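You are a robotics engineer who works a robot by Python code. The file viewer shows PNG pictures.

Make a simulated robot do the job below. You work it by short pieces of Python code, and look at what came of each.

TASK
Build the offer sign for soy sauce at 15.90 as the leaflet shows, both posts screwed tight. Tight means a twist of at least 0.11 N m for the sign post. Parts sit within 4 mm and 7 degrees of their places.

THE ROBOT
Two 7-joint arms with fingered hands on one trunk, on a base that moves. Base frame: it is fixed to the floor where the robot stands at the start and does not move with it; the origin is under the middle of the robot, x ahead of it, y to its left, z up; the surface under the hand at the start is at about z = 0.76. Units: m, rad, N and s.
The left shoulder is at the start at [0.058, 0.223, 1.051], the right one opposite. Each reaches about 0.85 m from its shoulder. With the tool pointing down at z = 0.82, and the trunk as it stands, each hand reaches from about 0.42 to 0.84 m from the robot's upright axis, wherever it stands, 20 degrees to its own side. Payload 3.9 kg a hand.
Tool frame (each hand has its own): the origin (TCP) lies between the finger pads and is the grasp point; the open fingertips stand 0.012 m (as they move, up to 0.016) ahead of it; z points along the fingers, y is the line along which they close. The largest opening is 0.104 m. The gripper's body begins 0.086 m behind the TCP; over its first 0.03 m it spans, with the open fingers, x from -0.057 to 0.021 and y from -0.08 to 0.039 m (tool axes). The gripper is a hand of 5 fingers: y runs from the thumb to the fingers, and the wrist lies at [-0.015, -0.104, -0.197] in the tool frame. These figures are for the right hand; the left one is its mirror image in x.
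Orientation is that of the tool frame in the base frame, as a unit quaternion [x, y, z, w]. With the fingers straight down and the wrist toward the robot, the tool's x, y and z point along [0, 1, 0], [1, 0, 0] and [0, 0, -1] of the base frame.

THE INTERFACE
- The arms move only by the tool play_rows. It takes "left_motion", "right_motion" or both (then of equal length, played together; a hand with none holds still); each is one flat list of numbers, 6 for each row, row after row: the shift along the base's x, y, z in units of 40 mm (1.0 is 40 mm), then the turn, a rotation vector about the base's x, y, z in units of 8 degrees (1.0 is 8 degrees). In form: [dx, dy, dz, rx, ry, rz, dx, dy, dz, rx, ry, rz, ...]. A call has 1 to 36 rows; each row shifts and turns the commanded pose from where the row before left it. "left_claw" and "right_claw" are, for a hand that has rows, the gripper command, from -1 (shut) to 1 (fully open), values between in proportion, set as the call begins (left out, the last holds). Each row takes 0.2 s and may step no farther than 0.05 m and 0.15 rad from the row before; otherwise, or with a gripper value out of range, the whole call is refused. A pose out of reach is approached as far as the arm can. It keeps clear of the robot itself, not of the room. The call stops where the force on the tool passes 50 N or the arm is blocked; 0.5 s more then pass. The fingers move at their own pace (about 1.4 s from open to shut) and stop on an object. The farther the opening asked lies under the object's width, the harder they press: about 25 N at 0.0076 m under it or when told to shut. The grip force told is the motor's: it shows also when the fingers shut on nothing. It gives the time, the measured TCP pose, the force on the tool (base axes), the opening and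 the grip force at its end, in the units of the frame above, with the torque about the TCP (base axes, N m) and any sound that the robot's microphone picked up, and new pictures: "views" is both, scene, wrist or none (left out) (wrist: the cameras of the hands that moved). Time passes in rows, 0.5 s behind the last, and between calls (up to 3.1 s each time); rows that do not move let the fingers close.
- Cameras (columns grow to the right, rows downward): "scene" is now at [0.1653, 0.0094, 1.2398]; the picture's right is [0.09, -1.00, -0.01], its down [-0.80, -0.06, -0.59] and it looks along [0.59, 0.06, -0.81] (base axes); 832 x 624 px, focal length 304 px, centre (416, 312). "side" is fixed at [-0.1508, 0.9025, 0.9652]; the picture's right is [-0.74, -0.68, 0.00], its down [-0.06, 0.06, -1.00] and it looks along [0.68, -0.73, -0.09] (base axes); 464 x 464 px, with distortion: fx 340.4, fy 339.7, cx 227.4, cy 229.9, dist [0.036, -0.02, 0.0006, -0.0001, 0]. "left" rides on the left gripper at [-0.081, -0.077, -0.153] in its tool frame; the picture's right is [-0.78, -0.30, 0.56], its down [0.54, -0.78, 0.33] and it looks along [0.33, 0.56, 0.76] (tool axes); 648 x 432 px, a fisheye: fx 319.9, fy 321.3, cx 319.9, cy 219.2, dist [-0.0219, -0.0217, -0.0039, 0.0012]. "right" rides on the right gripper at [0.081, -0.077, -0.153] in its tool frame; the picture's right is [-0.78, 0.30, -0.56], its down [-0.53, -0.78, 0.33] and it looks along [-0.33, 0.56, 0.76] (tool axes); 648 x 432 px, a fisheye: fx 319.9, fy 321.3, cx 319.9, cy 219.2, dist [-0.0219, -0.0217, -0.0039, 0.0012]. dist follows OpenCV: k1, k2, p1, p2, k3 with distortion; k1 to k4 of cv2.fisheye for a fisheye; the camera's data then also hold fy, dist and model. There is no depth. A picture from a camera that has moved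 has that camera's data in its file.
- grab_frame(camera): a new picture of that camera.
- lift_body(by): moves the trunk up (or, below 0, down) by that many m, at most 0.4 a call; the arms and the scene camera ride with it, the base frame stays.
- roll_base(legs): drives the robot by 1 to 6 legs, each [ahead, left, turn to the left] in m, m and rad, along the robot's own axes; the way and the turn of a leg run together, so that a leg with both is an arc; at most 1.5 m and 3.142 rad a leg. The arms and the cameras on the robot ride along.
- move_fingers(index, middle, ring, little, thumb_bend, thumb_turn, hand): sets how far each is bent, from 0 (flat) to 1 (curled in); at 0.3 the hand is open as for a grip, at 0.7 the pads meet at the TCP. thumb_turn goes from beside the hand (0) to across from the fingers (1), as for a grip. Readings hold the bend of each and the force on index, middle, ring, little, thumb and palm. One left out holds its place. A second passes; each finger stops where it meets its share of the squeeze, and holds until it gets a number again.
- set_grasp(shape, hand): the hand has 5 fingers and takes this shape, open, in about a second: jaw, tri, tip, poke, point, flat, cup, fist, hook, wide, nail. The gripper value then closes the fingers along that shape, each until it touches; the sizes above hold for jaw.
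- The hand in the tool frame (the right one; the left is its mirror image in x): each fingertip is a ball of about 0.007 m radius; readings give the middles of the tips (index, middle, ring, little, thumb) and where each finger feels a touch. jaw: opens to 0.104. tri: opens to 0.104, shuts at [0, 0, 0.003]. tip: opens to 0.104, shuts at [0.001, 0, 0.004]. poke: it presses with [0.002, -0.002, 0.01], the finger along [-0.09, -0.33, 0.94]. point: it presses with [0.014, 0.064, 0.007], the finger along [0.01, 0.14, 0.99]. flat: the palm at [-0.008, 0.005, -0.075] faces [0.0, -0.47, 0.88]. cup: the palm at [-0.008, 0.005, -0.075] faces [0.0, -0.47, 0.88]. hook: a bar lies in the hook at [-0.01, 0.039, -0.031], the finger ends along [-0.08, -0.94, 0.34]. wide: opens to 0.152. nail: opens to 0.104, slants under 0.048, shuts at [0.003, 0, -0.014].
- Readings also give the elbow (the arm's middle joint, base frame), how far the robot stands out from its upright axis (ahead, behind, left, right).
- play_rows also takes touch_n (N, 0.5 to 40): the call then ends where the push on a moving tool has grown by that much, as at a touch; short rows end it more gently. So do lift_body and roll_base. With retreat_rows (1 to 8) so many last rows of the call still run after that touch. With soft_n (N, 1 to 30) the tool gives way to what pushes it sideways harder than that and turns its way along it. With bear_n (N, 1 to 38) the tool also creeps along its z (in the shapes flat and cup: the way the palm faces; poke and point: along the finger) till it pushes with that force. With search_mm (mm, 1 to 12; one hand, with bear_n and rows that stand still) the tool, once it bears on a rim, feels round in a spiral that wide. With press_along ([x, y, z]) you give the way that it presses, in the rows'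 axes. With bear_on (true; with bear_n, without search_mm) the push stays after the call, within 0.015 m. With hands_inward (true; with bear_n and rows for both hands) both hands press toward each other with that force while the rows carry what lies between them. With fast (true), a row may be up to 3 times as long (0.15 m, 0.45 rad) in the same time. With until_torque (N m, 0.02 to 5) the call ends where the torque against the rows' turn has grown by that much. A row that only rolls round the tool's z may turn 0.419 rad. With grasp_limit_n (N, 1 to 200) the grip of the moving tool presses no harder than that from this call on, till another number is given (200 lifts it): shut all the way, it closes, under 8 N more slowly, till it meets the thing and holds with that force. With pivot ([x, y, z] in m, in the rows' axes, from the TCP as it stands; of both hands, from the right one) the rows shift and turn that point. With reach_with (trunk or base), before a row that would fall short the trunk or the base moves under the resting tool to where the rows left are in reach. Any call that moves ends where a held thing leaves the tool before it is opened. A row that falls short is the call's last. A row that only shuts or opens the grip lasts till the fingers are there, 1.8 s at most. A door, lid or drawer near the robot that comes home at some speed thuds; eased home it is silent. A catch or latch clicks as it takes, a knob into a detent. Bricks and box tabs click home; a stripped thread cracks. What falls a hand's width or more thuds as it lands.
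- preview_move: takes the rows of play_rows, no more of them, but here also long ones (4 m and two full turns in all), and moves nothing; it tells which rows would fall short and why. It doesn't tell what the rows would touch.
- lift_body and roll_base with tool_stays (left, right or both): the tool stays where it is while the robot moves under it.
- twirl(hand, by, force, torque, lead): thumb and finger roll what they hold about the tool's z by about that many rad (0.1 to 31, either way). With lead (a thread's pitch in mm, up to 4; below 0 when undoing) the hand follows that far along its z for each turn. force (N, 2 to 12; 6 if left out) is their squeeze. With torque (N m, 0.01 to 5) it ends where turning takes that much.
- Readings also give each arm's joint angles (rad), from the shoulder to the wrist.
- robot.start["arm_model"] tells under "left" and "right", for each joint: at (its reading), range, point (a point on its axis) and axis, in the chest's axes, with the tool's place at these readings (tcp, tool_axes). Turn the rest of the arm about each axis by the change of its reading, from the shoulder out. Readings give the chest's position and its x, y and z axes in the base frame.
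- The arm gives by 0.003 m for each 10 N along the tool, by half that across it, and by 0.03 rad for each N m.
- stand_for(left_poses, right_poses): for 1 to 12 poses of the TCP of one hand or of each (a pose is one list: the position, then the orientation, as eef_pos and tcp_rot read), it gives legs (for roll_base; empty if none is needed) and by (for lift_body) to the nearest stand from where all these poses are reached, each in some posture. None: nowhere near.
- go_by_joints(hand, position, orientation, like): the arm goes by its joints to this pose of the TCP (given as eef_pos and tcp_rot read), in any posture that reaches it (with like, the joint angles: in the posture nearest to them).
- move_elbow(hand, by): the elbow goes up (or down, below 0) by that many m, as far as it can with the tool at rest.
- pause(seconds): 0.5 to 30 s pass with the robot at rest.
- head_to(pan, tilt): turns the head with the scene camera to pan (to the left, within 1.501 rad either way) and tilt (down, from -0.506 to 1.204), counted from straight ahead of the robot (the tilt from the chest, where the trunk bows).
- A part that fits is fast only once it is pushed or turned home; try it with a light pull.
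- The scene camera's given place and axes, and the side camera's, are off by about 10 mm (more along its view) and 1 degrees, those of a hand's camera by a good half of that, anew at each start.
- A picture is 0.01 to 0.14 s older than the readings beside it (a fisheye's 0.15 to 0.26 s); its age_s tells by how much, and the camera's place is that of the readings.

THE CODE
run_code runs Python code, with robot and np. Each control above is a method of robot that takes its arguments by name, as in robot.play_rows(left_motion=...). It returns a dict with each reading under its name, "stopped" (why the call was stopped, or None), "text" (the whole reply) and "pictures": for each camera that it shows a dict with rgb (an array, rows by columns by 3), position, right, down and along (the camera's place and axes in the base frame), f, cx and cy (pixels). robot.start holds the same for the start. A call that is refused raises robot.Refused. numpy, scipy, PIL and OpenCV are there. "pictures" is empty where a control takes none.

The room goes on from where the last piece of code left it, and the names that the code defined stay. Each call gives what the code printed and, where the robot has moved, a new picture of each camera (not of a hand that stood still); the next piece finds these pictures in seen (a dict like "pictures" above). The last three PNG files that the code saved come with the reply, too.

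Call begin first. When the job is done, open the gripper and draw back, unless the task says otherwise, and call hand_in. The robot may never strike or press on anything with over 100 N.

Request:
begin()

```text
The code runs in /workdir/runs/start0.
time_s: 0.0
left_eef_pos: [0.3924, 0.3445, 0.9913]
left_tcp_rot: [0.706, 0.708, -0.001, 0.0]
left_contact_force: [0.0, -0.2, 0.5]
left_moment: [0.02, -0.01, -0.02]
left_finger_gap: 0.1035
left_finger_force: 0.1
left_shape: jaw
left_bend: [0.3, 0.3, 0.3, 0.3, 0.3, 0.97]
left_finger forces: [0.0, 0.0, 0.0, 0.0, 0.0, 0.0]
left_fingertips: [[-0.006, 0.0583, 0.003], [0.0108, 0.0585, 0.0041], [0.0276, 0.0592, -0.0002], [0.0425, 0.0578, -0.0191], [-0.0004, -0.0594, 0.0022]]
left_joint angles: [0.965, 1.353, -0.134, 2.276, 1.419, -1.726, 0.726]
left_elbow: [0.1234, 0.5437, 1.0146]
right_eef_pos: [0.5765, -0.1299, 0.9796]
right_tcp_rot: [0.707, 0.707, -0.001, 0.0]
right_contact_force: [-0.5, -0.8, -0.1]
right_moment: [-0.02, 0.0, 0.03]
right_finger_gap: 0.1035
right_finger_force: 0.0
right_shape: jaw
right_bend: [0.3, 0.3, 0.3, 0.3, 0.3, 0.97]
right_finger forces: [0.0, 0.0, 0.0, 0.0, 0.0, 0.0]
right_fingertips: [[0.006, 0.058, 0.0022], [-0.0116, 0.059, 0.0038], [-0.0277, 0.0599, 0.0004], [-0.0426, 0.0568, -0.0192], [-0.0002, -0.0594, 0.0017]]
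right_joint angles: [1.67, 0.569, -1.065, 1.735, -2.143, 1.717, -2.173]
right_elbow: [0.3419, -0.3828, 1.039]
trunk travel left (down, up): [-0.175, 0.216]
robot x, y, heading: [0.0008, -0.0016, -0.0]
stands out: [0.652, 0.424, 0.619, 0.46]
chest position: [0.0196, 0.0007, 1.0565]
chest axes: [[0.9858, -0.0002, -0.1681], [0.0, 1.0, -0.0011], [0.1681, 0.001, 0.9858]]
head pan, tilt: [0.087, 0.768]
at 0 s; pictures: scene, right, left, side
```

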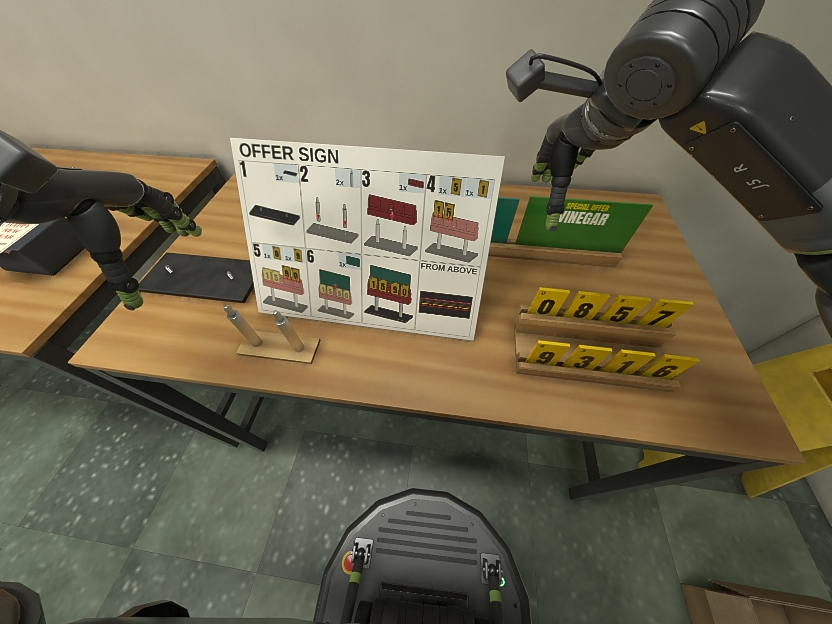

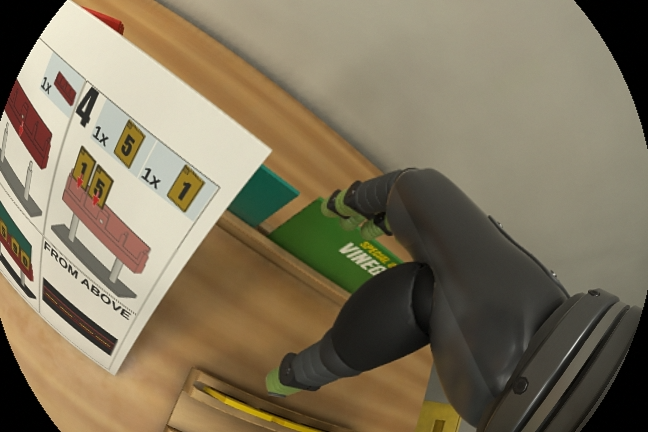

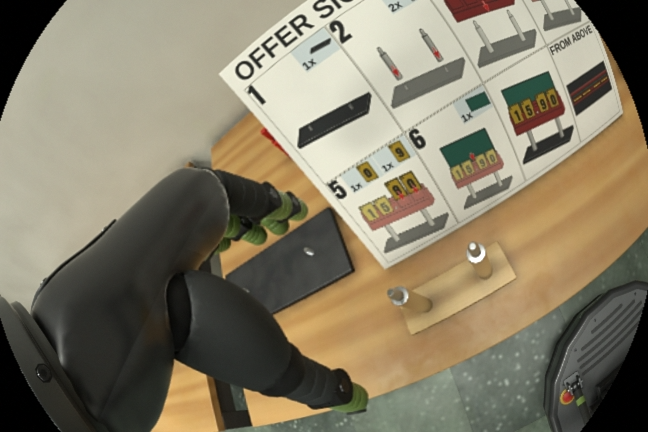

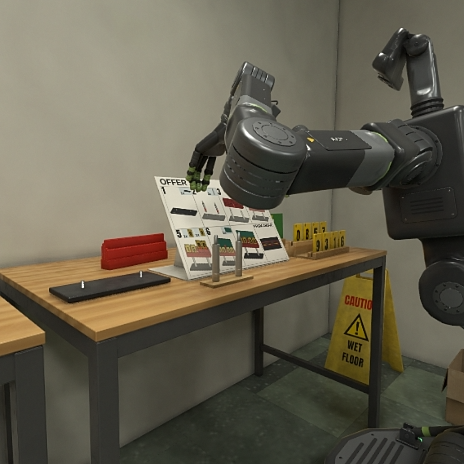

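```python
from PIL import Image
import cv2, json
def crop(pic, box, s, name):
    a = pic['rgb'] if isinstance(pic, dict) else pic
    im = Image.fromarray(np.asarray(a)).crop(box)
    im = im.resize((int(im.width*s), int(im.height*s)), Image.LANCZOS)
    im.save(name)
P = robot.start['pictures']
print(P.keys())
for k,v in P.items(): print(k, {kk:(vv if kk!='rgb' else vv.shape) for kk,vv in v.items()})
crop(P['scene'], (220,125,520,350), 4.5, 'a.png')
crop(P['left'], (210,0,648,290), 3, 'b.png')
crop(P['side'], (20,150,380,340), 4, 'c.png')
print(robot.start.keys())
print(robot.start['arm_model'])
```

```text
dict_keys(['scene', 'right', 'left', 'side'])
scene {'position': array([0.1653, 0.0094, 1.2398]), 'right': array([ 0.0866, -0.9961, -0.0137]), 'down': array([-0.8035, -0.0617, -0.5921]), 'along': array([ 0.589 ,  0.0623, -0.8057]), 'f': 304.3, 'cx': 416.0, 'cy': 312.0, 'age_s': 0.024, 'rgb': (624, 832, 3)}
right {'position': array([ 0.5005, -0.0486,  1.1335]), 'right': array([ 0.2958, -0.7758,  0.5573]), 'down': array([-0.7772, -0.5347, -0.3318]), 'along': array([ 0.5555, -0.335 , -0.7611]), 'f': 319.9, 'cx': 319.9, 'cy': 219.2, 'fy': 321.3, 'dist': array([-0.0219, -0.0217, -0.0039,  0.0012]), 'model': 'fisheye', 'age_s': 0.233, 'rgb': (432, 648, 3)}
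left {'position': array([0.3179, 0.2641, 1.1446]), 'right': array([-0.2952, -0.7766, -0.5567]), 'down': array([-0.7787,  0.5331, -0.3308]), 'along': array([ 0.5537,  0.3358, -0.762 ]), 'f': 319.9, 'cx': 319.9, 'cy': 219.2, 'fy': 321.3, 'dist': array([-0.0219, -0.0217, -0.0039,  0.0012]), 'model': 'fisheye', 'age_s': 0.178, 'rgb': (432, 648, 3)}
side {'position': array([-0.1508,  0.9025,  0.9652]), 'right': array([-0.7354, -0.6777,  0.    ]), 'down': array([-0.0576,  0.0626, -0.9964]), 'along': array([ 0.6752, -0.7327, -0.0851]), 'f': 340.4, 'cx': 227.4, 'cy': 229.9, 'fy': 339.7, 'dist': array([ 0.036 , -0.02  ,  0.0006, -0.0001,  0.    ]), 'model': 'radial', 'age_s': 0.072, 'rgb': (464, 464, 3)}
dict_keys(['stopped', 'text', 'time_s', 'left_eef_pos', 'left_tcp_rot', 'left_contact_force', 'left_moment', 'left_finger_gap', 'left_finger_force', 'left_shape', 'left_bend', 'left_finger forces', 'left_fingertips', 'left_joint angles', 'left_elbow', 'right_eef_pos', 'right_tcp_rot', 'right_contact_force', 'right_moment', 'right_finger_gap', 'right_finger_force', 'right_shape', 'right_bend', 'right_finger forces', 'right_fingertips', 'right_joint angles', 'right_elbow', 'trunk travel left (down, up)', 'robot x, y, heading', 'stands out', 'chest position', 'chest axes', 'head pan, tilt', 'pictures', 'arm_model'])
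{'left': {'at': [0.96604, 1.35211, -0.13456, 2.27626, 1.41878, -1.727, 0.72606], 'range': [[-1.15192, 2.96706], [-0.40143, 2.56563], [-2.56563, 2.56563], [0.03491, 2.51327], [-2.86234, 2.86234], [-2.00713, 2.00713], [-3.00197, 3.00197]], 'point': [[0.0382, 0.1524, 0.0006], [0.0382, 0.2219, 0.0007], [0.0558, 0.3179, -0.0113], [0.1101, 0.5412, -0.0245], [0.1597, 0.4922, 0.0456], [0.2408, 0.3574, 0.178], [0.2808, 0.3575, 0.1402]], 'axis': [[0.0002, -1.0, -0.001], [0.5673, -0.0008, 0.8235], [-0.1785, -0.9763, 0.122], [0.7205, -0.2141, -0.6595], [-0.3944, 0.6557, -0.6438], [-0.4546, -0.7481, -0.4834], [-0.7275, -0.0012, 0.6861]], 'slides': [False, False, False, False, False, False, False], 'tcp': [0.3769, 0.3426, 0.0011], 'tool_axes': [[-0.0012, 1.0, 0.0005], [0.9858, 0.0011, 0.1682], [0.1682, 0.0007, -0.9858]]}, 'right': {'at': [1.66958, 0.56828, -1.06483, 1.73486, -2.14292, 1.71828, -2.17293], 'range': [[-1.15192, 2.96706], [-0.40143, 2.56563], [-2.56563, 2.56563], [0.03491, 2.51327], [-2.86234, 2.86234], [-2.00713, 2.00713], [-3.00197, 3.00197]], 'point': [[0.0383, -0.1547, 0.0003], [0.0383, -0.2242, 0.0002], [0.1207, -0.2771, 0.0084], [0.3214, -0.3857, 0.0383], [0.3662, -0.3151, 0.091], [0.4232, -0.1476, 0.1957], [0.4632, -0.1475, 0.158]], 'axis': [[0.0002, -1.0, -0.001], [0.1002, 0.0011, -0.995], [0.8386, -0.5382, 0.0839], [-0.3472, -0.4095, 0.8437], [0.2771, 0.8147, 0.5094], [-0.5653, 0.5669, -0.5992], [0.7278, 0.0009, -0.6858]], 'slides': [False, False, False, False, False, False, False], 'tcp': [0.5594, -0.1324, 0.0189], 'tool_axes': [[-0.0002, 1.0, 0.0011], [0.9857, 0.0, 0.1685], [0.1685, 0.0011, -0.9857]]}}
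at 0 s; pictures: a.png, b.png, c.png
```

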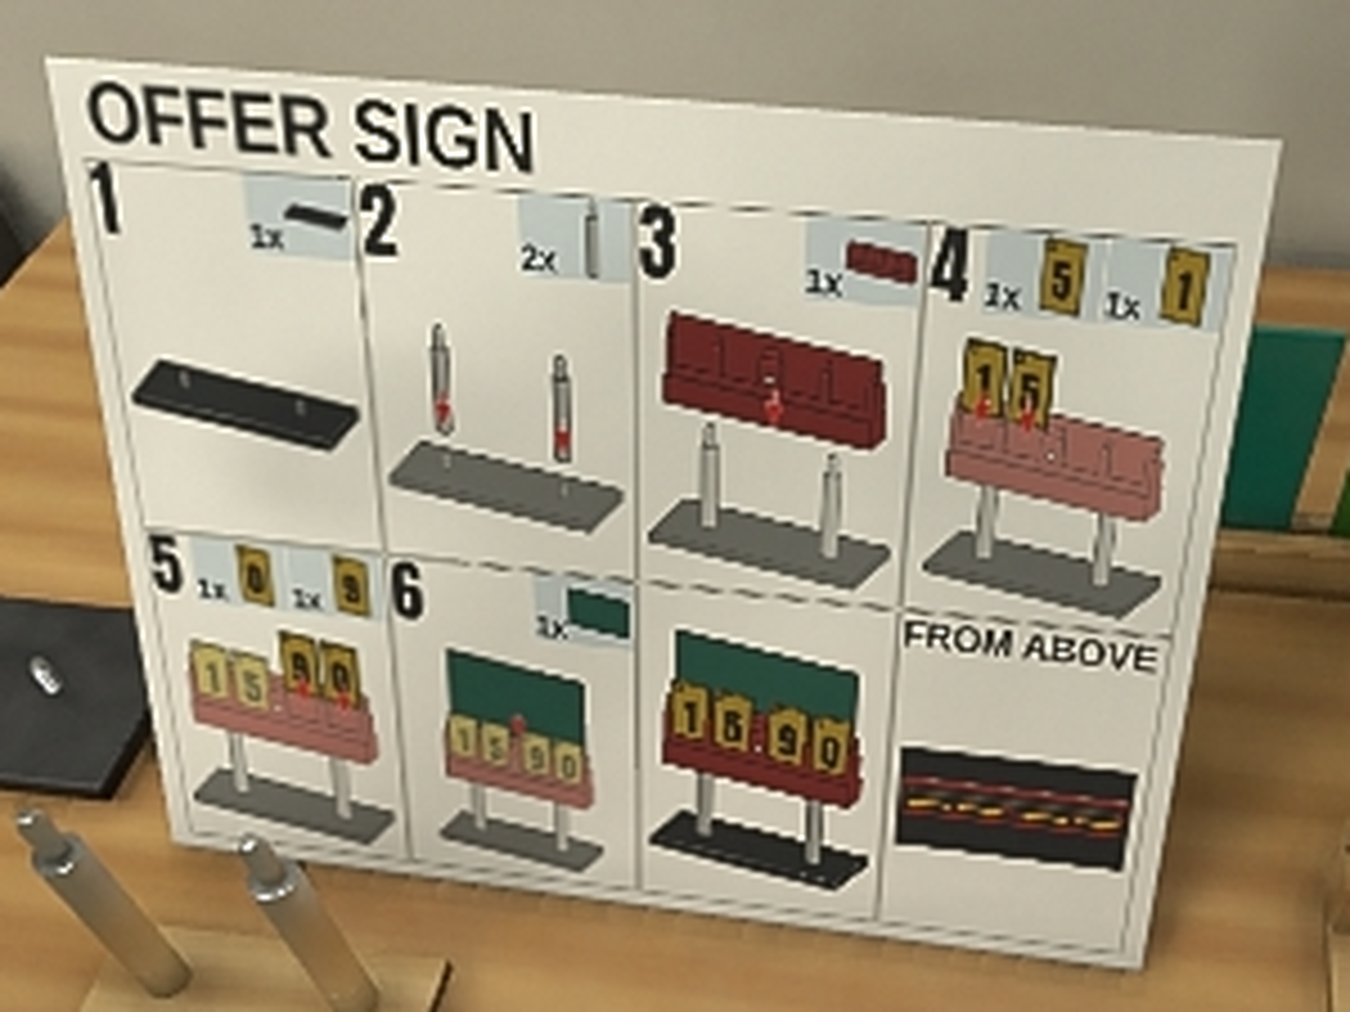

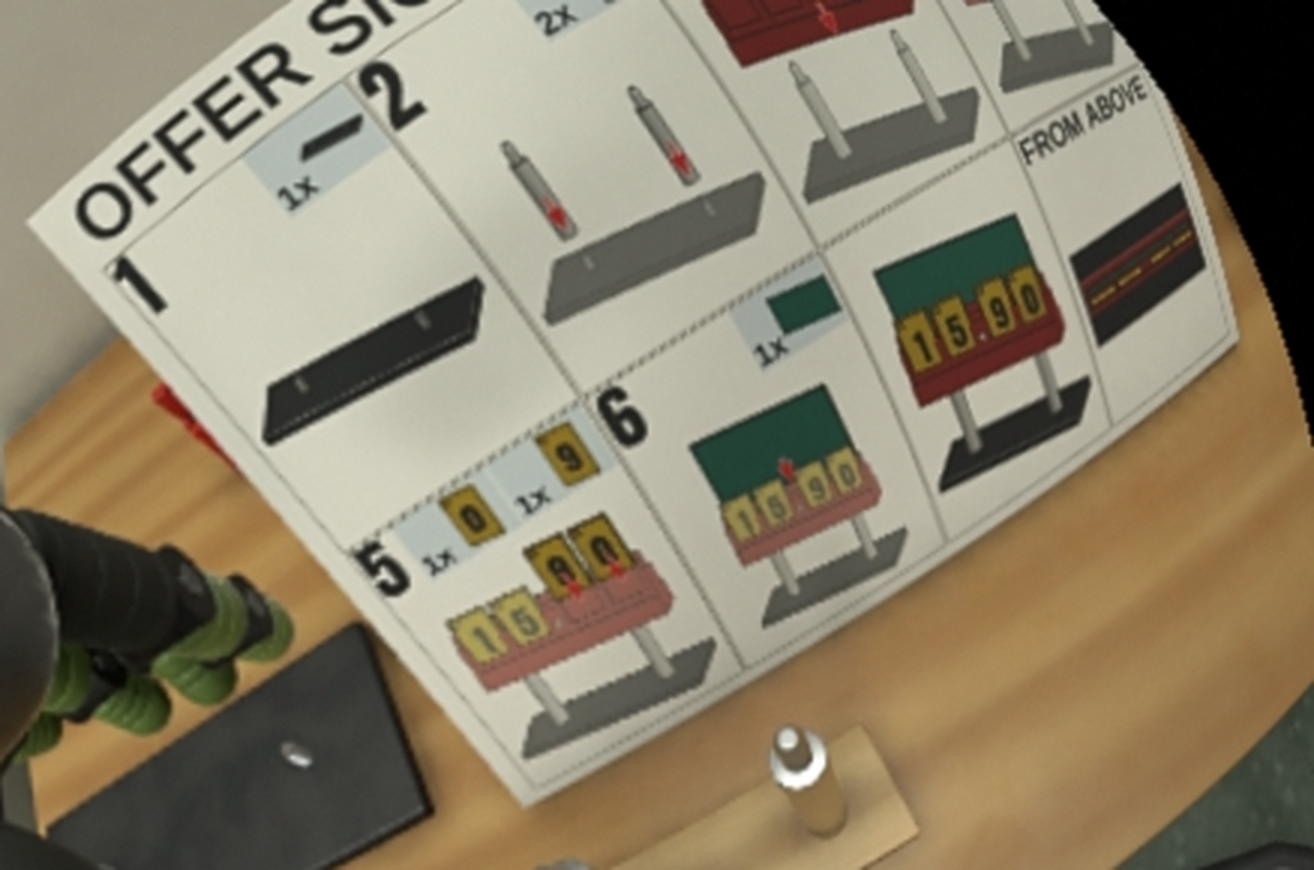

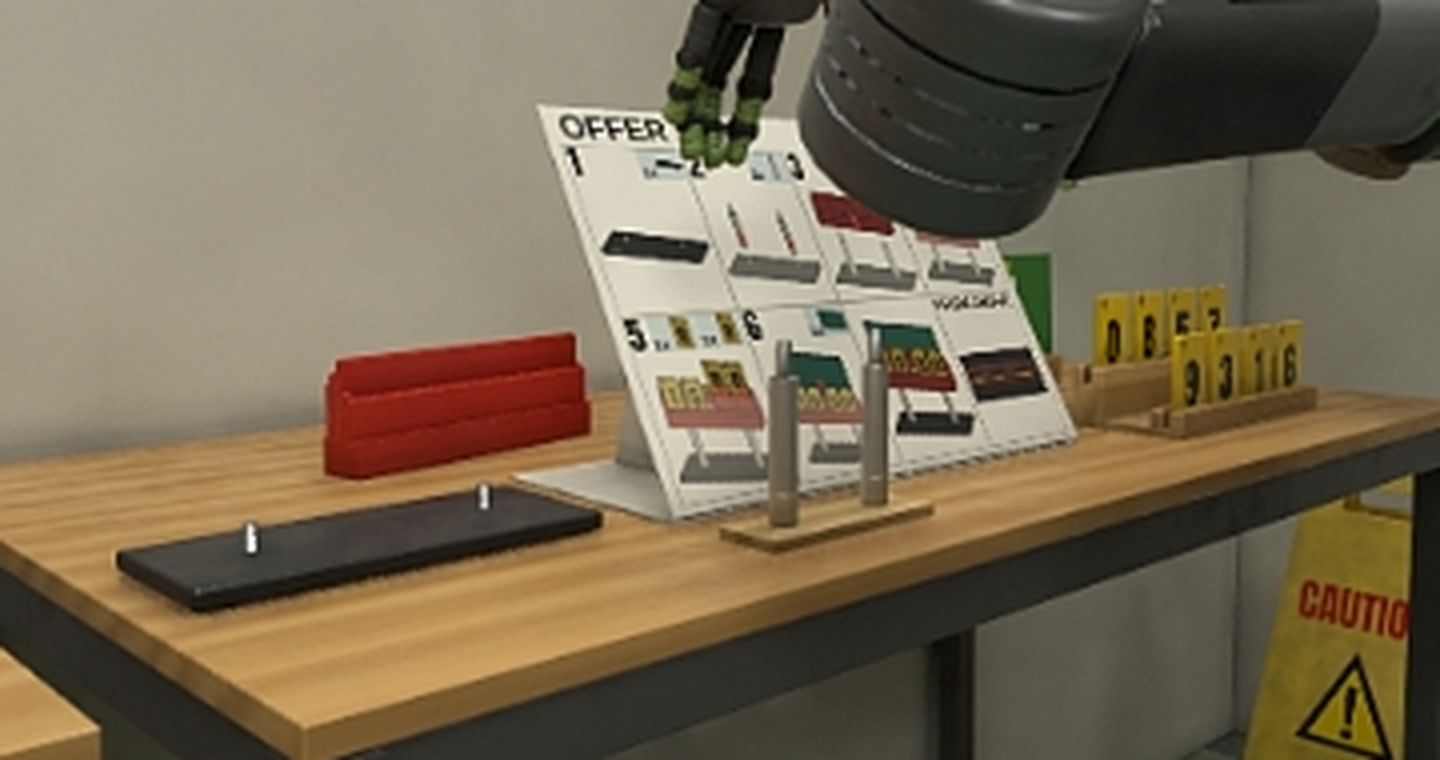

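```python
from scipy.spatial.transform import Rotation as Rot
np.set_printoptions(precision=4, suppress=True, linewidth=160)
def camR(p): return np.array([p['right'],p['down'],p['along']]).T
def ray(p,u,v):
    fx=p['f']; fy=p.get('fy',fx)
    K=np.array([[fx,0,p['cx']],[0,fy,p['cy']],[0,0,1.]])
    pt=np.array([[[u,v]]],float)
    m=p.get('model')
    if m=='fisheye':
        xd=(u-p['cx'])/fx; yd=(v-p['cy'])/fy
        td=np.hypot(xd,yd); k=p['dist']; t=td
        for _ in range(30):
            f=t*(1+k[0]*t**2+k[1]*t**4+k[2]*t**6+k[3]*t**8)-td
            df=1+3*k[0]*t**2+5*k[1]*t**4+7*k[2]*t**6+9*k[3]*t**8
            t-=f/df
        d=np.array([np.sin(t)*xd/max(td,1e-9),np.sin(t)*yd/max(td,1e-9),np.cos(t)])
    elif m=='radial':
        x=cv2.undistortPoints(pt,K,np.array(p['dist'],float))[0,0]; d=np.array([x[0],x[1],1])
    else:
        d=np.array([(u-p['cx'])/fx,(v-p['cy'])/fy,1])
    d=camR(p)@d
    return np.array(p['position'],float), d/np.linalg.norm(d)
def proj(p,X):
    X=np.atleast_2d(np.array(X,float))
    c=(X-p['position'])@camR(p)
    fx=p['f']; fy=p.get('fy',fx); m=p.get('model')
    if m=='fisheye':
        r=np.hypot(c[:,0],c[:,1]); t=np.arctan2(r,c[:,2]); k=p['dist']
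        td=t*(1+k[0]*t**2+k[1]*t**4+k[2]*t**6+k[3]*t**8)
        x=td*c[:,0]/np.maximum(r,1e-9); y=td*c[:,1]/np.maximum(r,1e-9)
    else:
        x=c[:,0]/c[:,2]; y=c[:,1]/c[:,2]
        if m=='radial':
            k=p['dist']; r2=x*x+y*y; g=1+k[0]*r2+k[1]*r2**2+k[4]*r2**3
            x,y=x*g+2*k[2]*x*y+k[3]*(r2+2*x*x), y*g+k[2]*(r2+2*y*y)+2*k[3]*x*y
    out=np.stack([x*fx+p['cx'],y*fy+p['cy']],1)
    return out[0] if len(out)==1 else out
def onz(p,u,v,z):
    o,d=ray(p,u,v); return o+d*(z-o[2])/d[2]
def tri(obs):
    A=np.zeros((3,3)); b=np.zeros(3); R=[]
    for p,u,v in obs:
        o,d=ray(p,u,v); M=np.eye(3)-np.outer(d,d); A+=M; b+=M@o; R.append((o,d))
    X=np.linalg.solve(A,b)
    return X,[float(np.linalg.norm(np.cross(X-o,d))) for o,d in R]
S=P['scene'];L=P['left'];SD=P['side']
print('post1 top',tri([(S,226,307),(L,397,293),(SD,216,236)]))
print('post2 top',tri([(S,276,312),(L,473,246),(SD,239,232)]))
print('stud R',tri([(S,228,272),(L,307,251),(SD,141,271)]))
print('stud L',tri([(S,166,267),(SD,82.7,281)]))
print('leaf TL',tri([(S,231,138),(L,219,73),(SD,154.5,176)]))
print('leaf BL',tri([(S,258,312),(L,385,268),(SD,188,280)]))
print('leaf BR',tri([(S,474,340),(L,622,113),(SD,289,260)]))
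for n,u,v in [('tbl FL',70,363),('tbl FR',803,463),('tbl BR',655,193),('base FL',138,292),('base FR',245,302),('base BL',164,254),('rack2 L',516,372),('rack2 R',682,392),('rack1 L',516,331),('rack1 R',676,348),('card rack R',620,266),('card rack',492,258)]:
    print(n,onz(S,u,v,0.76))
for n,u,v in [('red L',104,270),('red R',168,259),('table FL',96,332),('base FL',69,302),('base FR',171,282),('base BL',50,294),('leaf foot',148,270)]:
    print(n,onz(SD,u,v,0.76))
crop(P['scene'], (480,170,720,410), 5, 'a.png')
```

```text
post1 top (array([0.4082, 0.3312, 0.8799]), [0.011396807537949106, 0.012236000168800519, 0.003967351562902848])
post2 top (array([0.4059, 0.2515, 0.8826]), [0.010404127509400462, 0.011001665894612808, 0.004813785221936908])
stud R (array([0.5525, 0.4458, 0.7937]), [0.01516784189907947, 0.015582696301371626, 0.002499920838735751])
stud L (array([0.5723, 0.5779, 0.7904]), [0.0019135729545655658, 0.0019135729545654745])
leaf TL (array([0.6296, 0.3508, 1.0287]), [0.012326692609852223, 0.01236010172245002, 0.004421961090059013])
leaf BL (array([0.4785, 0.3606, 0.7685]), [0.012076165138319087, 0.012652349732616001, 0.002737133444449624])
leaf BR (array([ 0.4531, -0.0603,  0.7683]), [0.0037002973183025557, 0.005937786079739226, 0.004227289926999314])
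tbl FL [0.3573 0.6485 0.76  ]
tbl FR [ 0.2944 -0.5212  0.76  ]
tbl BR [ 0.962  -0.5615  0.76  ]
base FL [0.5232 0.6305 0.76  ]
base FR [0.5146 0.394  0.76  ]
base BL [0.6373 0.6423 0.76  ]
rack2 L [ 0.4029 -0.1341  0.76  ]
rack2 R [ 0.3888 -0.3971  0.76  ]
rack1 L [ 0.4866 -0.1429  0.76  ]
rack1 R [ 0.4724 -0.421   0.76  ]
card rack R [ 0.6736 -0.3849  0.76  ]
card rack [ 0.6786 -0.1102  0.76  ]
red L [0.7974 0.4141 0.76  ]
red R [0.8112 0.1684 0.76  ]
table FL [0.3538 0.6584 0.76  ]
base FL [0.5472 0.6192 0.76  ]
base FR [0.5298 0.3747 0.76  ]
base BL [0.6392 0.6217 0.76  ]
leaf foot [0.7004 0.3269 0.76  ]
at 0 s; pictures: a.png
```

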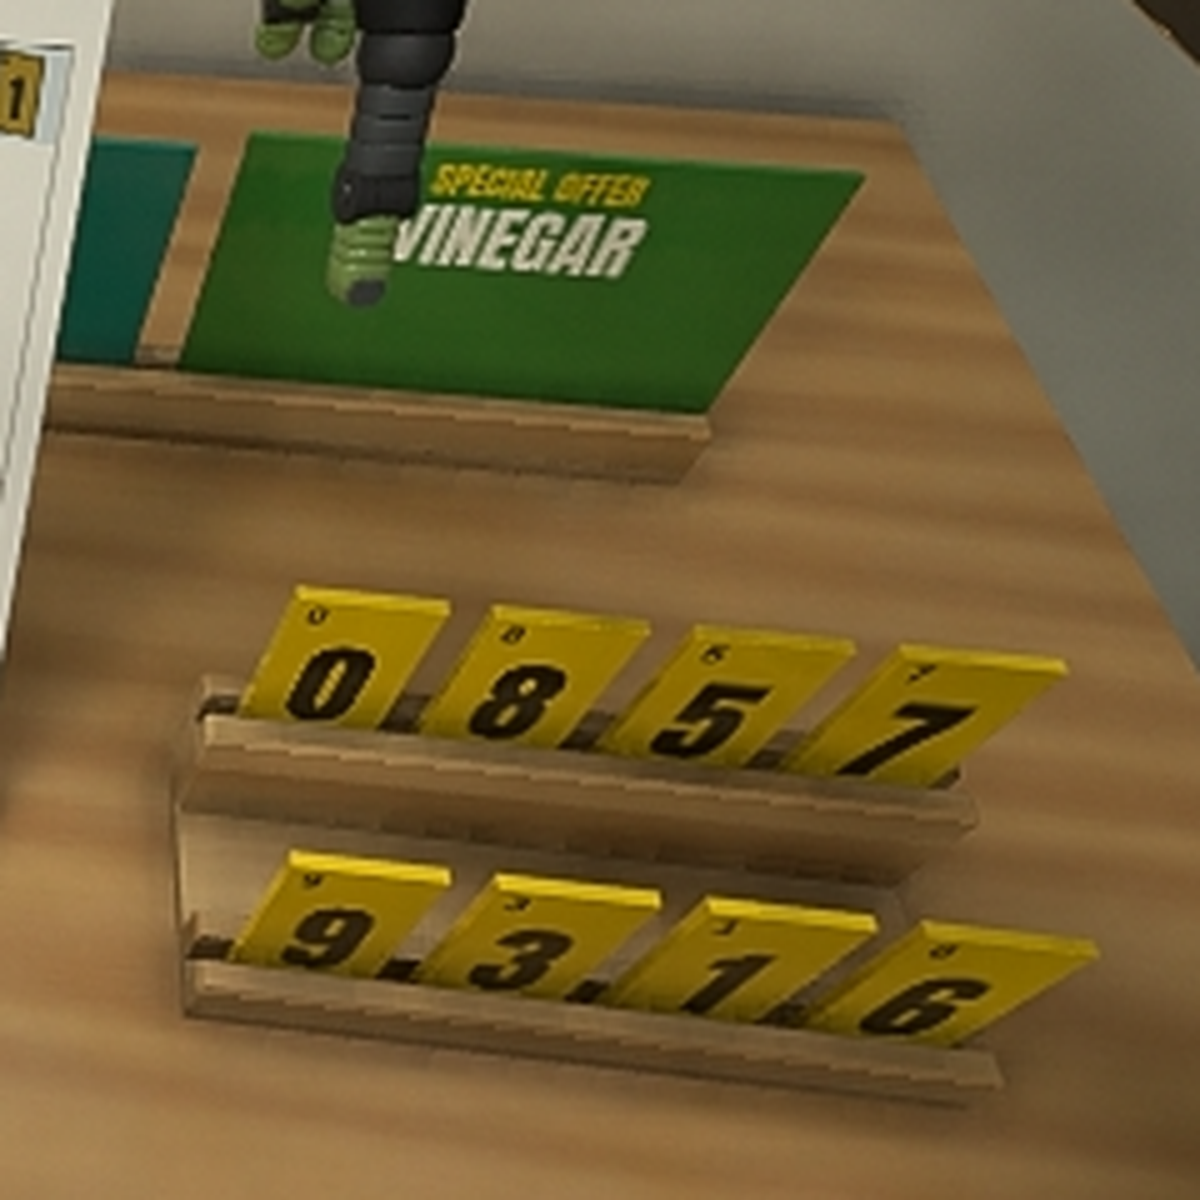

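```python
ST={'r':robot.start}
def upd(r):
    ST['r']=r; return r
def pose(h,r=None):
    r=r or ST['r']; return np.array(r[h+'_eef_pos'],float), Rot.from_quat(r[h+'_tcp_rot'])
def brief(r,h=None):
    for hh in ([h] if h else ['left','right']):
        p,R=pose(hh,r)
        print(hh,'pos',p,'z',R.as_matrix()[:,2].round(3),'y',R.as_matrix()[:,1].round(3),'F',r[hh+'_contact_force'],'M',r[hh+'_moment'],'gap',r[hh+'_finger_gap'],'ff',r[hh+'_finger_force'],r[hh+'_finger forces'])
    print('t',r['time_s'],'stopped:',r['stopped'],'| base',r['robot x, y, heading'], '| sound:',[l for l in r['text'].split('\n') if 'sound' in l or 'heard' in l])
def rows_between(p0,R0,p1,R1,step=0.04,rstep=0.13,nmin=1):
    dp=np.array(p1)-p0; rv=(R1*R0.inv()).as_rotvec()
    n=max(nmin,int(np.ceil(np.linalg.norm(dp)/step)),int(np.ceil(np.linalg.norm(rv)/rstep)))
    return [list(dp/n/0.04)+list(rv/n/np.radians(8))]*n
def flat(rows): return [float(x) for r in rows for x in r]
def path_rows(h,wps,step=0.04,rstep=0.13):
    p,R=pose(h); rows=[]
    for w in wps:
        p1=np.array(w[0],float) if w[0] is not None else p; R1=w[1] if w[1] is not None else R
        rows+=rows_between(p,R,p1,R1,step,rstep); p,R=p1,R1
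    return rows
def go(h,pos=None,R=None,step=0.04,rstep=0.13,claw=None,still=0,wps=None,quiet=False,**kw):
    rows=path_rows(h,wps or [(pos,R)],step,rstep)+[[0]*6]*still
    while rows:
        a={h+'_motion':flat(rows[:36])}; rows=rows[36:]
        if claw is not None: a[h+'_claw']=claw
        r=upd(robot.play_rows(**a,**kw))
        if r['stopped']: break
    if not quiet: brief(r,h)
    return r
def prev(h,wps):
    p,R=pose(h); rows=[]
    for w in wps:
        p1=np.array(w[0],float) if w[0] is not None else p; R1=w[1] if w[1] is not None else R
        rows+=rows_between(p,R,p1,R1,0.08,0.3); p,R=p1,R1
    r=robot.preview_move(**{h+'_motion':flat(rows)}); print(r['text']); return r
RD=Rot.from_matrix(np.array([[0,1,0],[1,0,0],[0,0,-1.]]).T)
def RZ(deg): return Rot.from_euler('z',deg,degrees=True)
def RY(deg): return Rot.from_euler('y',deg,degrees=True)
def RX(deg): return Rot.from_euler('x',deg,degrees=True)
DB={}
def snap(cam,name):
    r=robot.grab_frame(camera=cam); p=r['pictures'][cam]
    p=dict(p); p['cam']=cam
    if cam in('left','right'):
        rr=r if cam+'_eef_pos' in r else ST['r']
        p['tp'],p['tR']=pose(cam,rr)
    p['base']=ST['r']['robot x, y, heading']
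    DB[name]=p; return p
for c in ['left','right','scene','side']:
    p=dict(P[c]); p['cam']=c
    if c in('left','right'): p['tp'],p['tR']=pose(c)
    DB[c[0]+'0' if c!='side' else 'side0']=p
r=upd(robot.lift_body(by=0.2)); print(r['text'])
r=robot.grab_frame(camera='left'); print(r.keys()); print(r['text'])
```

```text
time_s: 3.0
left_eef_pos: [0.393, 0.3446, 1.1903]
left_tcp_rot: [0.706, 0.708, 0.0, 0.001]
left_contact_force: [0.2, -0.7, 0.3]
left_moment: [0.0, 0.0, 0.01]
left_finger_gap: 0.1035
left_finger_force: 0.0
left_shape: jaw
left_bend: [0.3, 0.3, 0.3, 0.3, 0.3, 0.97]
left_finger forces: [0.0, 0.0, 0.1, 0.0, 0.1, 0.1]
left_fingertips: [[-0.006, 0.0583, 0.003], [0.0108, 0.0585, 0.0041], [0.0276, 0.0592, -0.0002], [0.0425, 0.0578, -0.0191], [-0.0004, -0.0594, 0.0022]]
left_joint angles: [0.944, 1.23, -0.335, 2.155, 1.283, -1.73, 0.672]
left_elbow: [0.1171, 0.5313, 1.2091]
right_eef_pos: [0.5762, -0.1314, 1.1796]
right_tcp_rot: [0.708, 0.706, 0.001, 0.003]
right_contact_force: [0.2, 0.3, 0.2]
right_moment: [0.0, -0.01, -0.01]
right_finger_gap: 0.1035
right_finger_force: 0.0
right_shape: jaw
right_bend: [0.3, 0.3, 0.3, 0.3, 0.3, 0.97]
right_finger forces: [0.0, 0.0, 0.1, 0.1, 0.1, 0.0]
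right_fingertips: [[0.006, 0.058, 0.0022], [-0.0116, 0.059, 0.0038], [-0.0277, 0.0599, 0.0004], [-0.0426, 0.0568, -0.0192], [-0.0002, -0.0594, 0.0017]]
right_joint angles: [1.663, 0.56, -1.337, 1.546, -2.039, 1.482, -2.19]
right_elbow: [0.2978, -0.381, 1.2904]
trunk travel left (down, up): [-0.375, 0.016]
robot x, y, heading: [0.0008, -0.0016, -0.0]
stands out: [0.652, 0.315, 0.609, 0.453]
chest position: [-0.0274, 0.0014, 1.2603]
chest axes: [[1.0, 0.0, -0.0031], [0.0, 1.0, -0.001], [0.0031, 0.001, 1.0]]
head pan, tilt: [0.087, 0.768]
dict_keys(['stopped', 'text', 'taken', 'pictures'])
taken
at 3 s; pictures: scene, right, left, side
```

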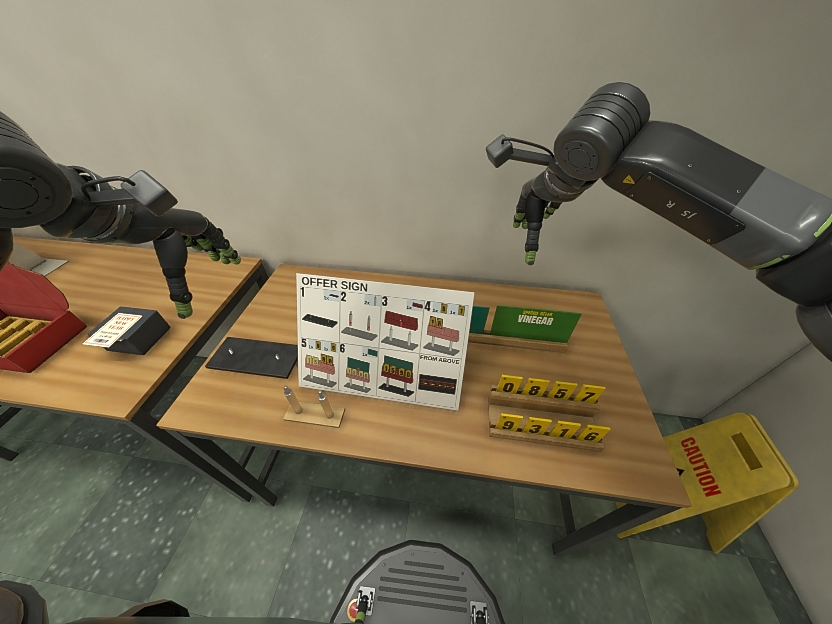

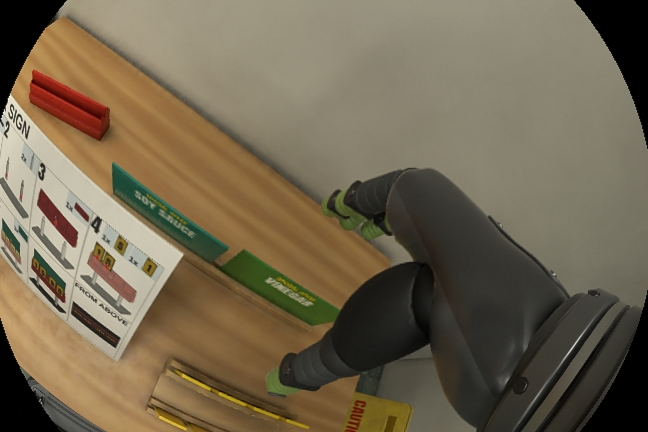

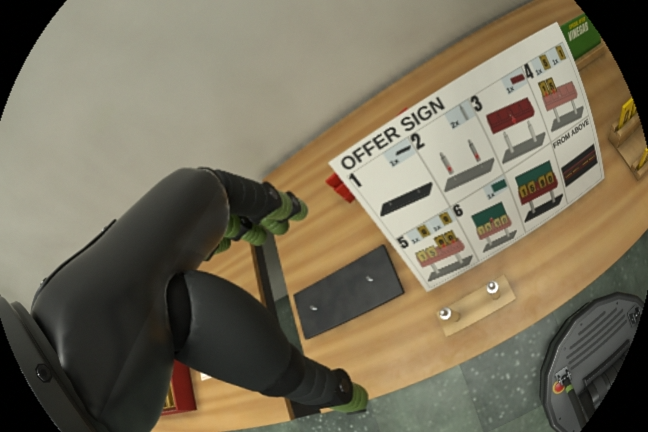

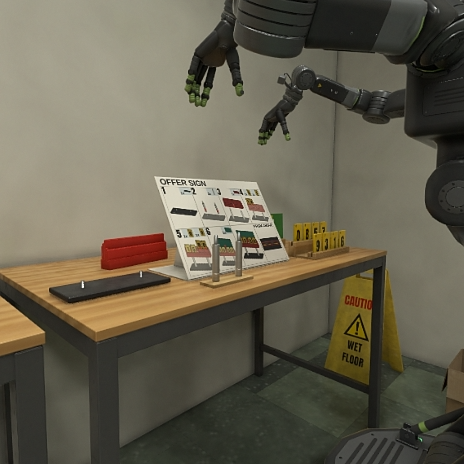

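```python
for c in ['left','right','scene']: snap(c,c[0]+'1')
r=go('left',[0.66,0.40,1.13],RD,still=2)
snap('left','l2')
crop(DB['l2'],(300,60,600,300),4,'a.png')
```

```text
left pos [0.6585 0.3999 1.137 ] z [ 0.001  0.004 -1.   ] y [ 1.    -0.     0.001] F [-0.6, -0.3, 1.3] M [-0.01, 0.01, -0.04] gap 0.1035 ff 0.0 [0.0, 0.1, 0.0, 0.0, 0.0, 0.1]
t 5.8 stopped: None | base [0.0008, -0.0016, -0.0] | sound: []
at 6 s; pictures: scene, left, side, a.png
```

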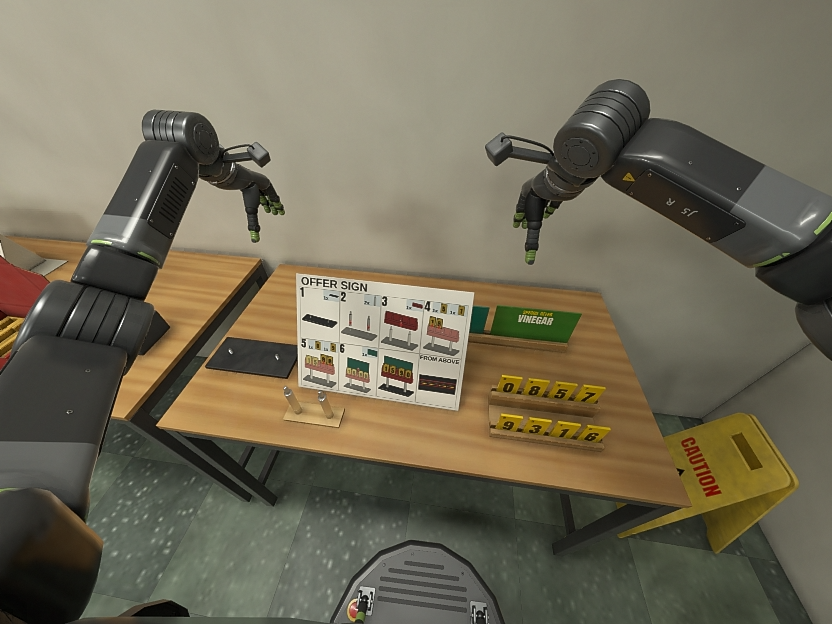

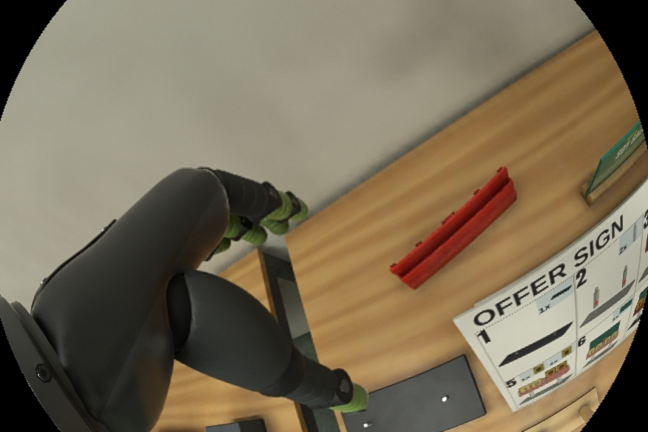

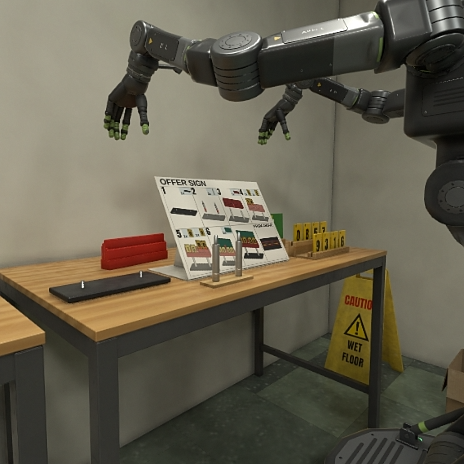

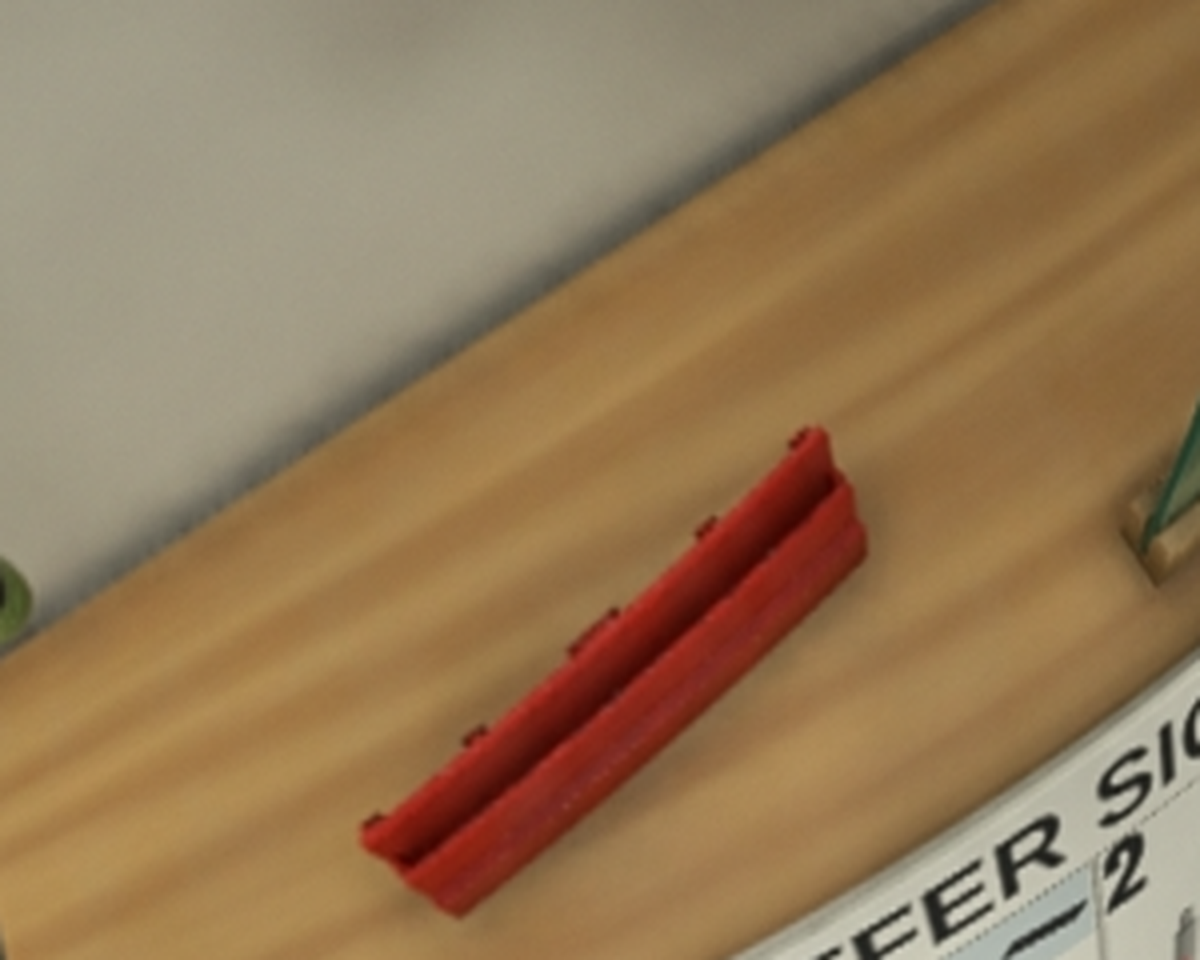

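```python
views=[('l3',[0.60,0.47,1.10],RZ(-35)*RD),('l4',[0.50,0.45,1.08],RZ(-35)*RY(20)*RD),('l5',[0.45,0.42,1.04],RZ(0)*RY(15)*RD),('l6',[0.40,0.40,1.04],RZ(-45)*RD)]
prev('left',[(v[1],v[2]) for v in views])
```

```text
every row is in reach
left fingertips at the last pose, as now bent (base frame): [[0.437, 0.354, 1.034], [0.45, 0.365, 1.033], [0.462, 0.376, 1.037], [0.471, 0.389, 1.055], [0.358, 0.441, 1.035]]
at 6 s; pictures: scene, side
```

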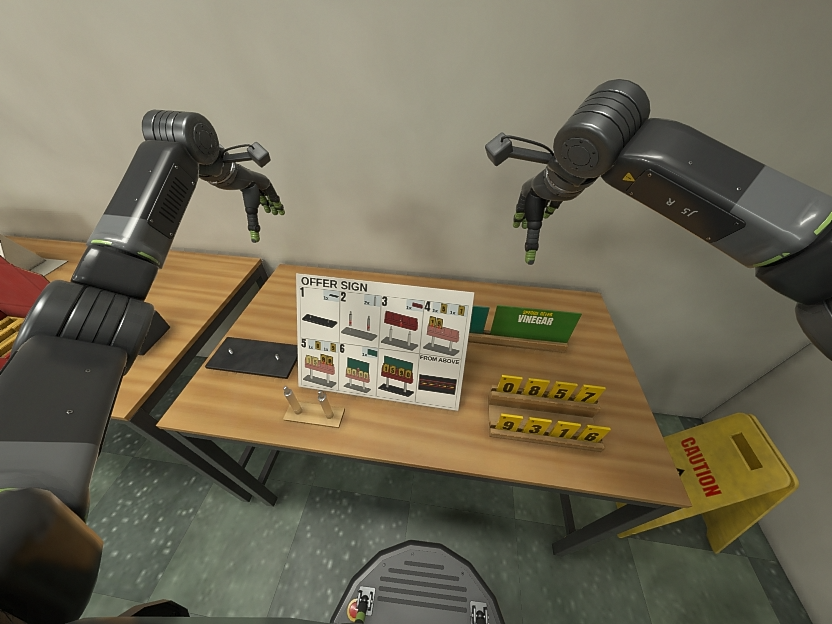

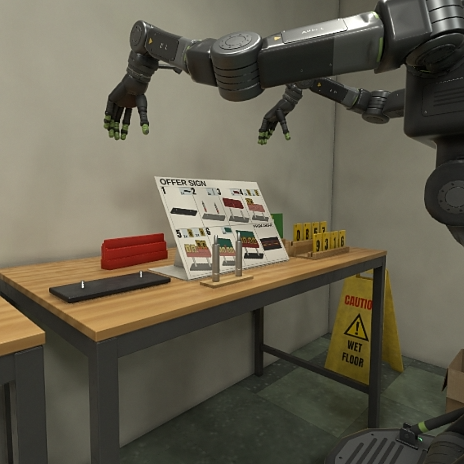

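```python
def sheet(names,fn,cols=2,s=1.0):
    ims=[np.asarray(DB[n]['rgb']) for n in names]
    while len(ims)%cols: ims.append(np.zeros_like(ims[0]))
    im=Image.fromarray(np.vstack([np.hstack(ims[i:i+cols]) for i in range(0,len(ims),cols)]))
    im.resize((int(im.width*s),int(im.height*s)),Image.LANCZOS).save(fn)
for n,p,R in views:
    r=go('left',p,R,still=3); snap('left',n)
    if r['stopped']: break
sheet(['l3','l4','l5','l6'],'a.png')
```

```text
left pos [0.6007 0.469  1.0977] z [-0.002 -0.001 -1.   ] y [ 0.817 -0.577 -0.001] F [0.3, -1.7, -0.5] M [0.01, 0.01, 0.01] gap 0.1035 ff 0.1 [0.0, 0.0, 0.1, 0.1, 0.0, 0.0]
t 7.6 stopped: None | base [0.0008, -0.0016, -0.0] | sound: []
left pos [0.5    0.4505 1.0808] z [-0.279  0.195 -0.94 ] y [ 0.771 -0.539 -0.34 ] F [0.6, -0.5, 0.1] M [-0.05, 0.04, 0.01] gap 0.1035 ff 0.0 [0.0, 0.1, 0.0, 0.0, 0.0, 0.1]
t 8.9 stopped: None | base [0.0008, -0.0016, -0.0] | sound: []
left pos [0.4512 0.4195 1.0379] z [-0.265  0.001 -0.964] y [ 0.964  0.002 -0.265] F [-0.8, 0.5, 0.2] M [0.0, -0.02, 0.0] gap 0.1035 ff 0.0 [0.0, 0.0, 0.0, 0.1, 0.1, 0.0]
t 10.6 stopped: None | base [0.0008, -0.0016, -0.0] | sound: []
left pos [0.3983 0.3989 1.0381] z [-0.    -0.004 -1.   ] y [ 0.707 -0.707  0.003] F [-0.7, -0.8, 0.3] M [-0.02, 0.01, 0.0] gap 0.1035 ff 0.3 [0.0, 0.0, 0.0, 0.1, 0.0, 0.0]
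t 13.3 stopped: None | base [0.0008, -0.0016, -0.0] | sound: []
at 13 s; pictures: scene, left, side, a.png
```

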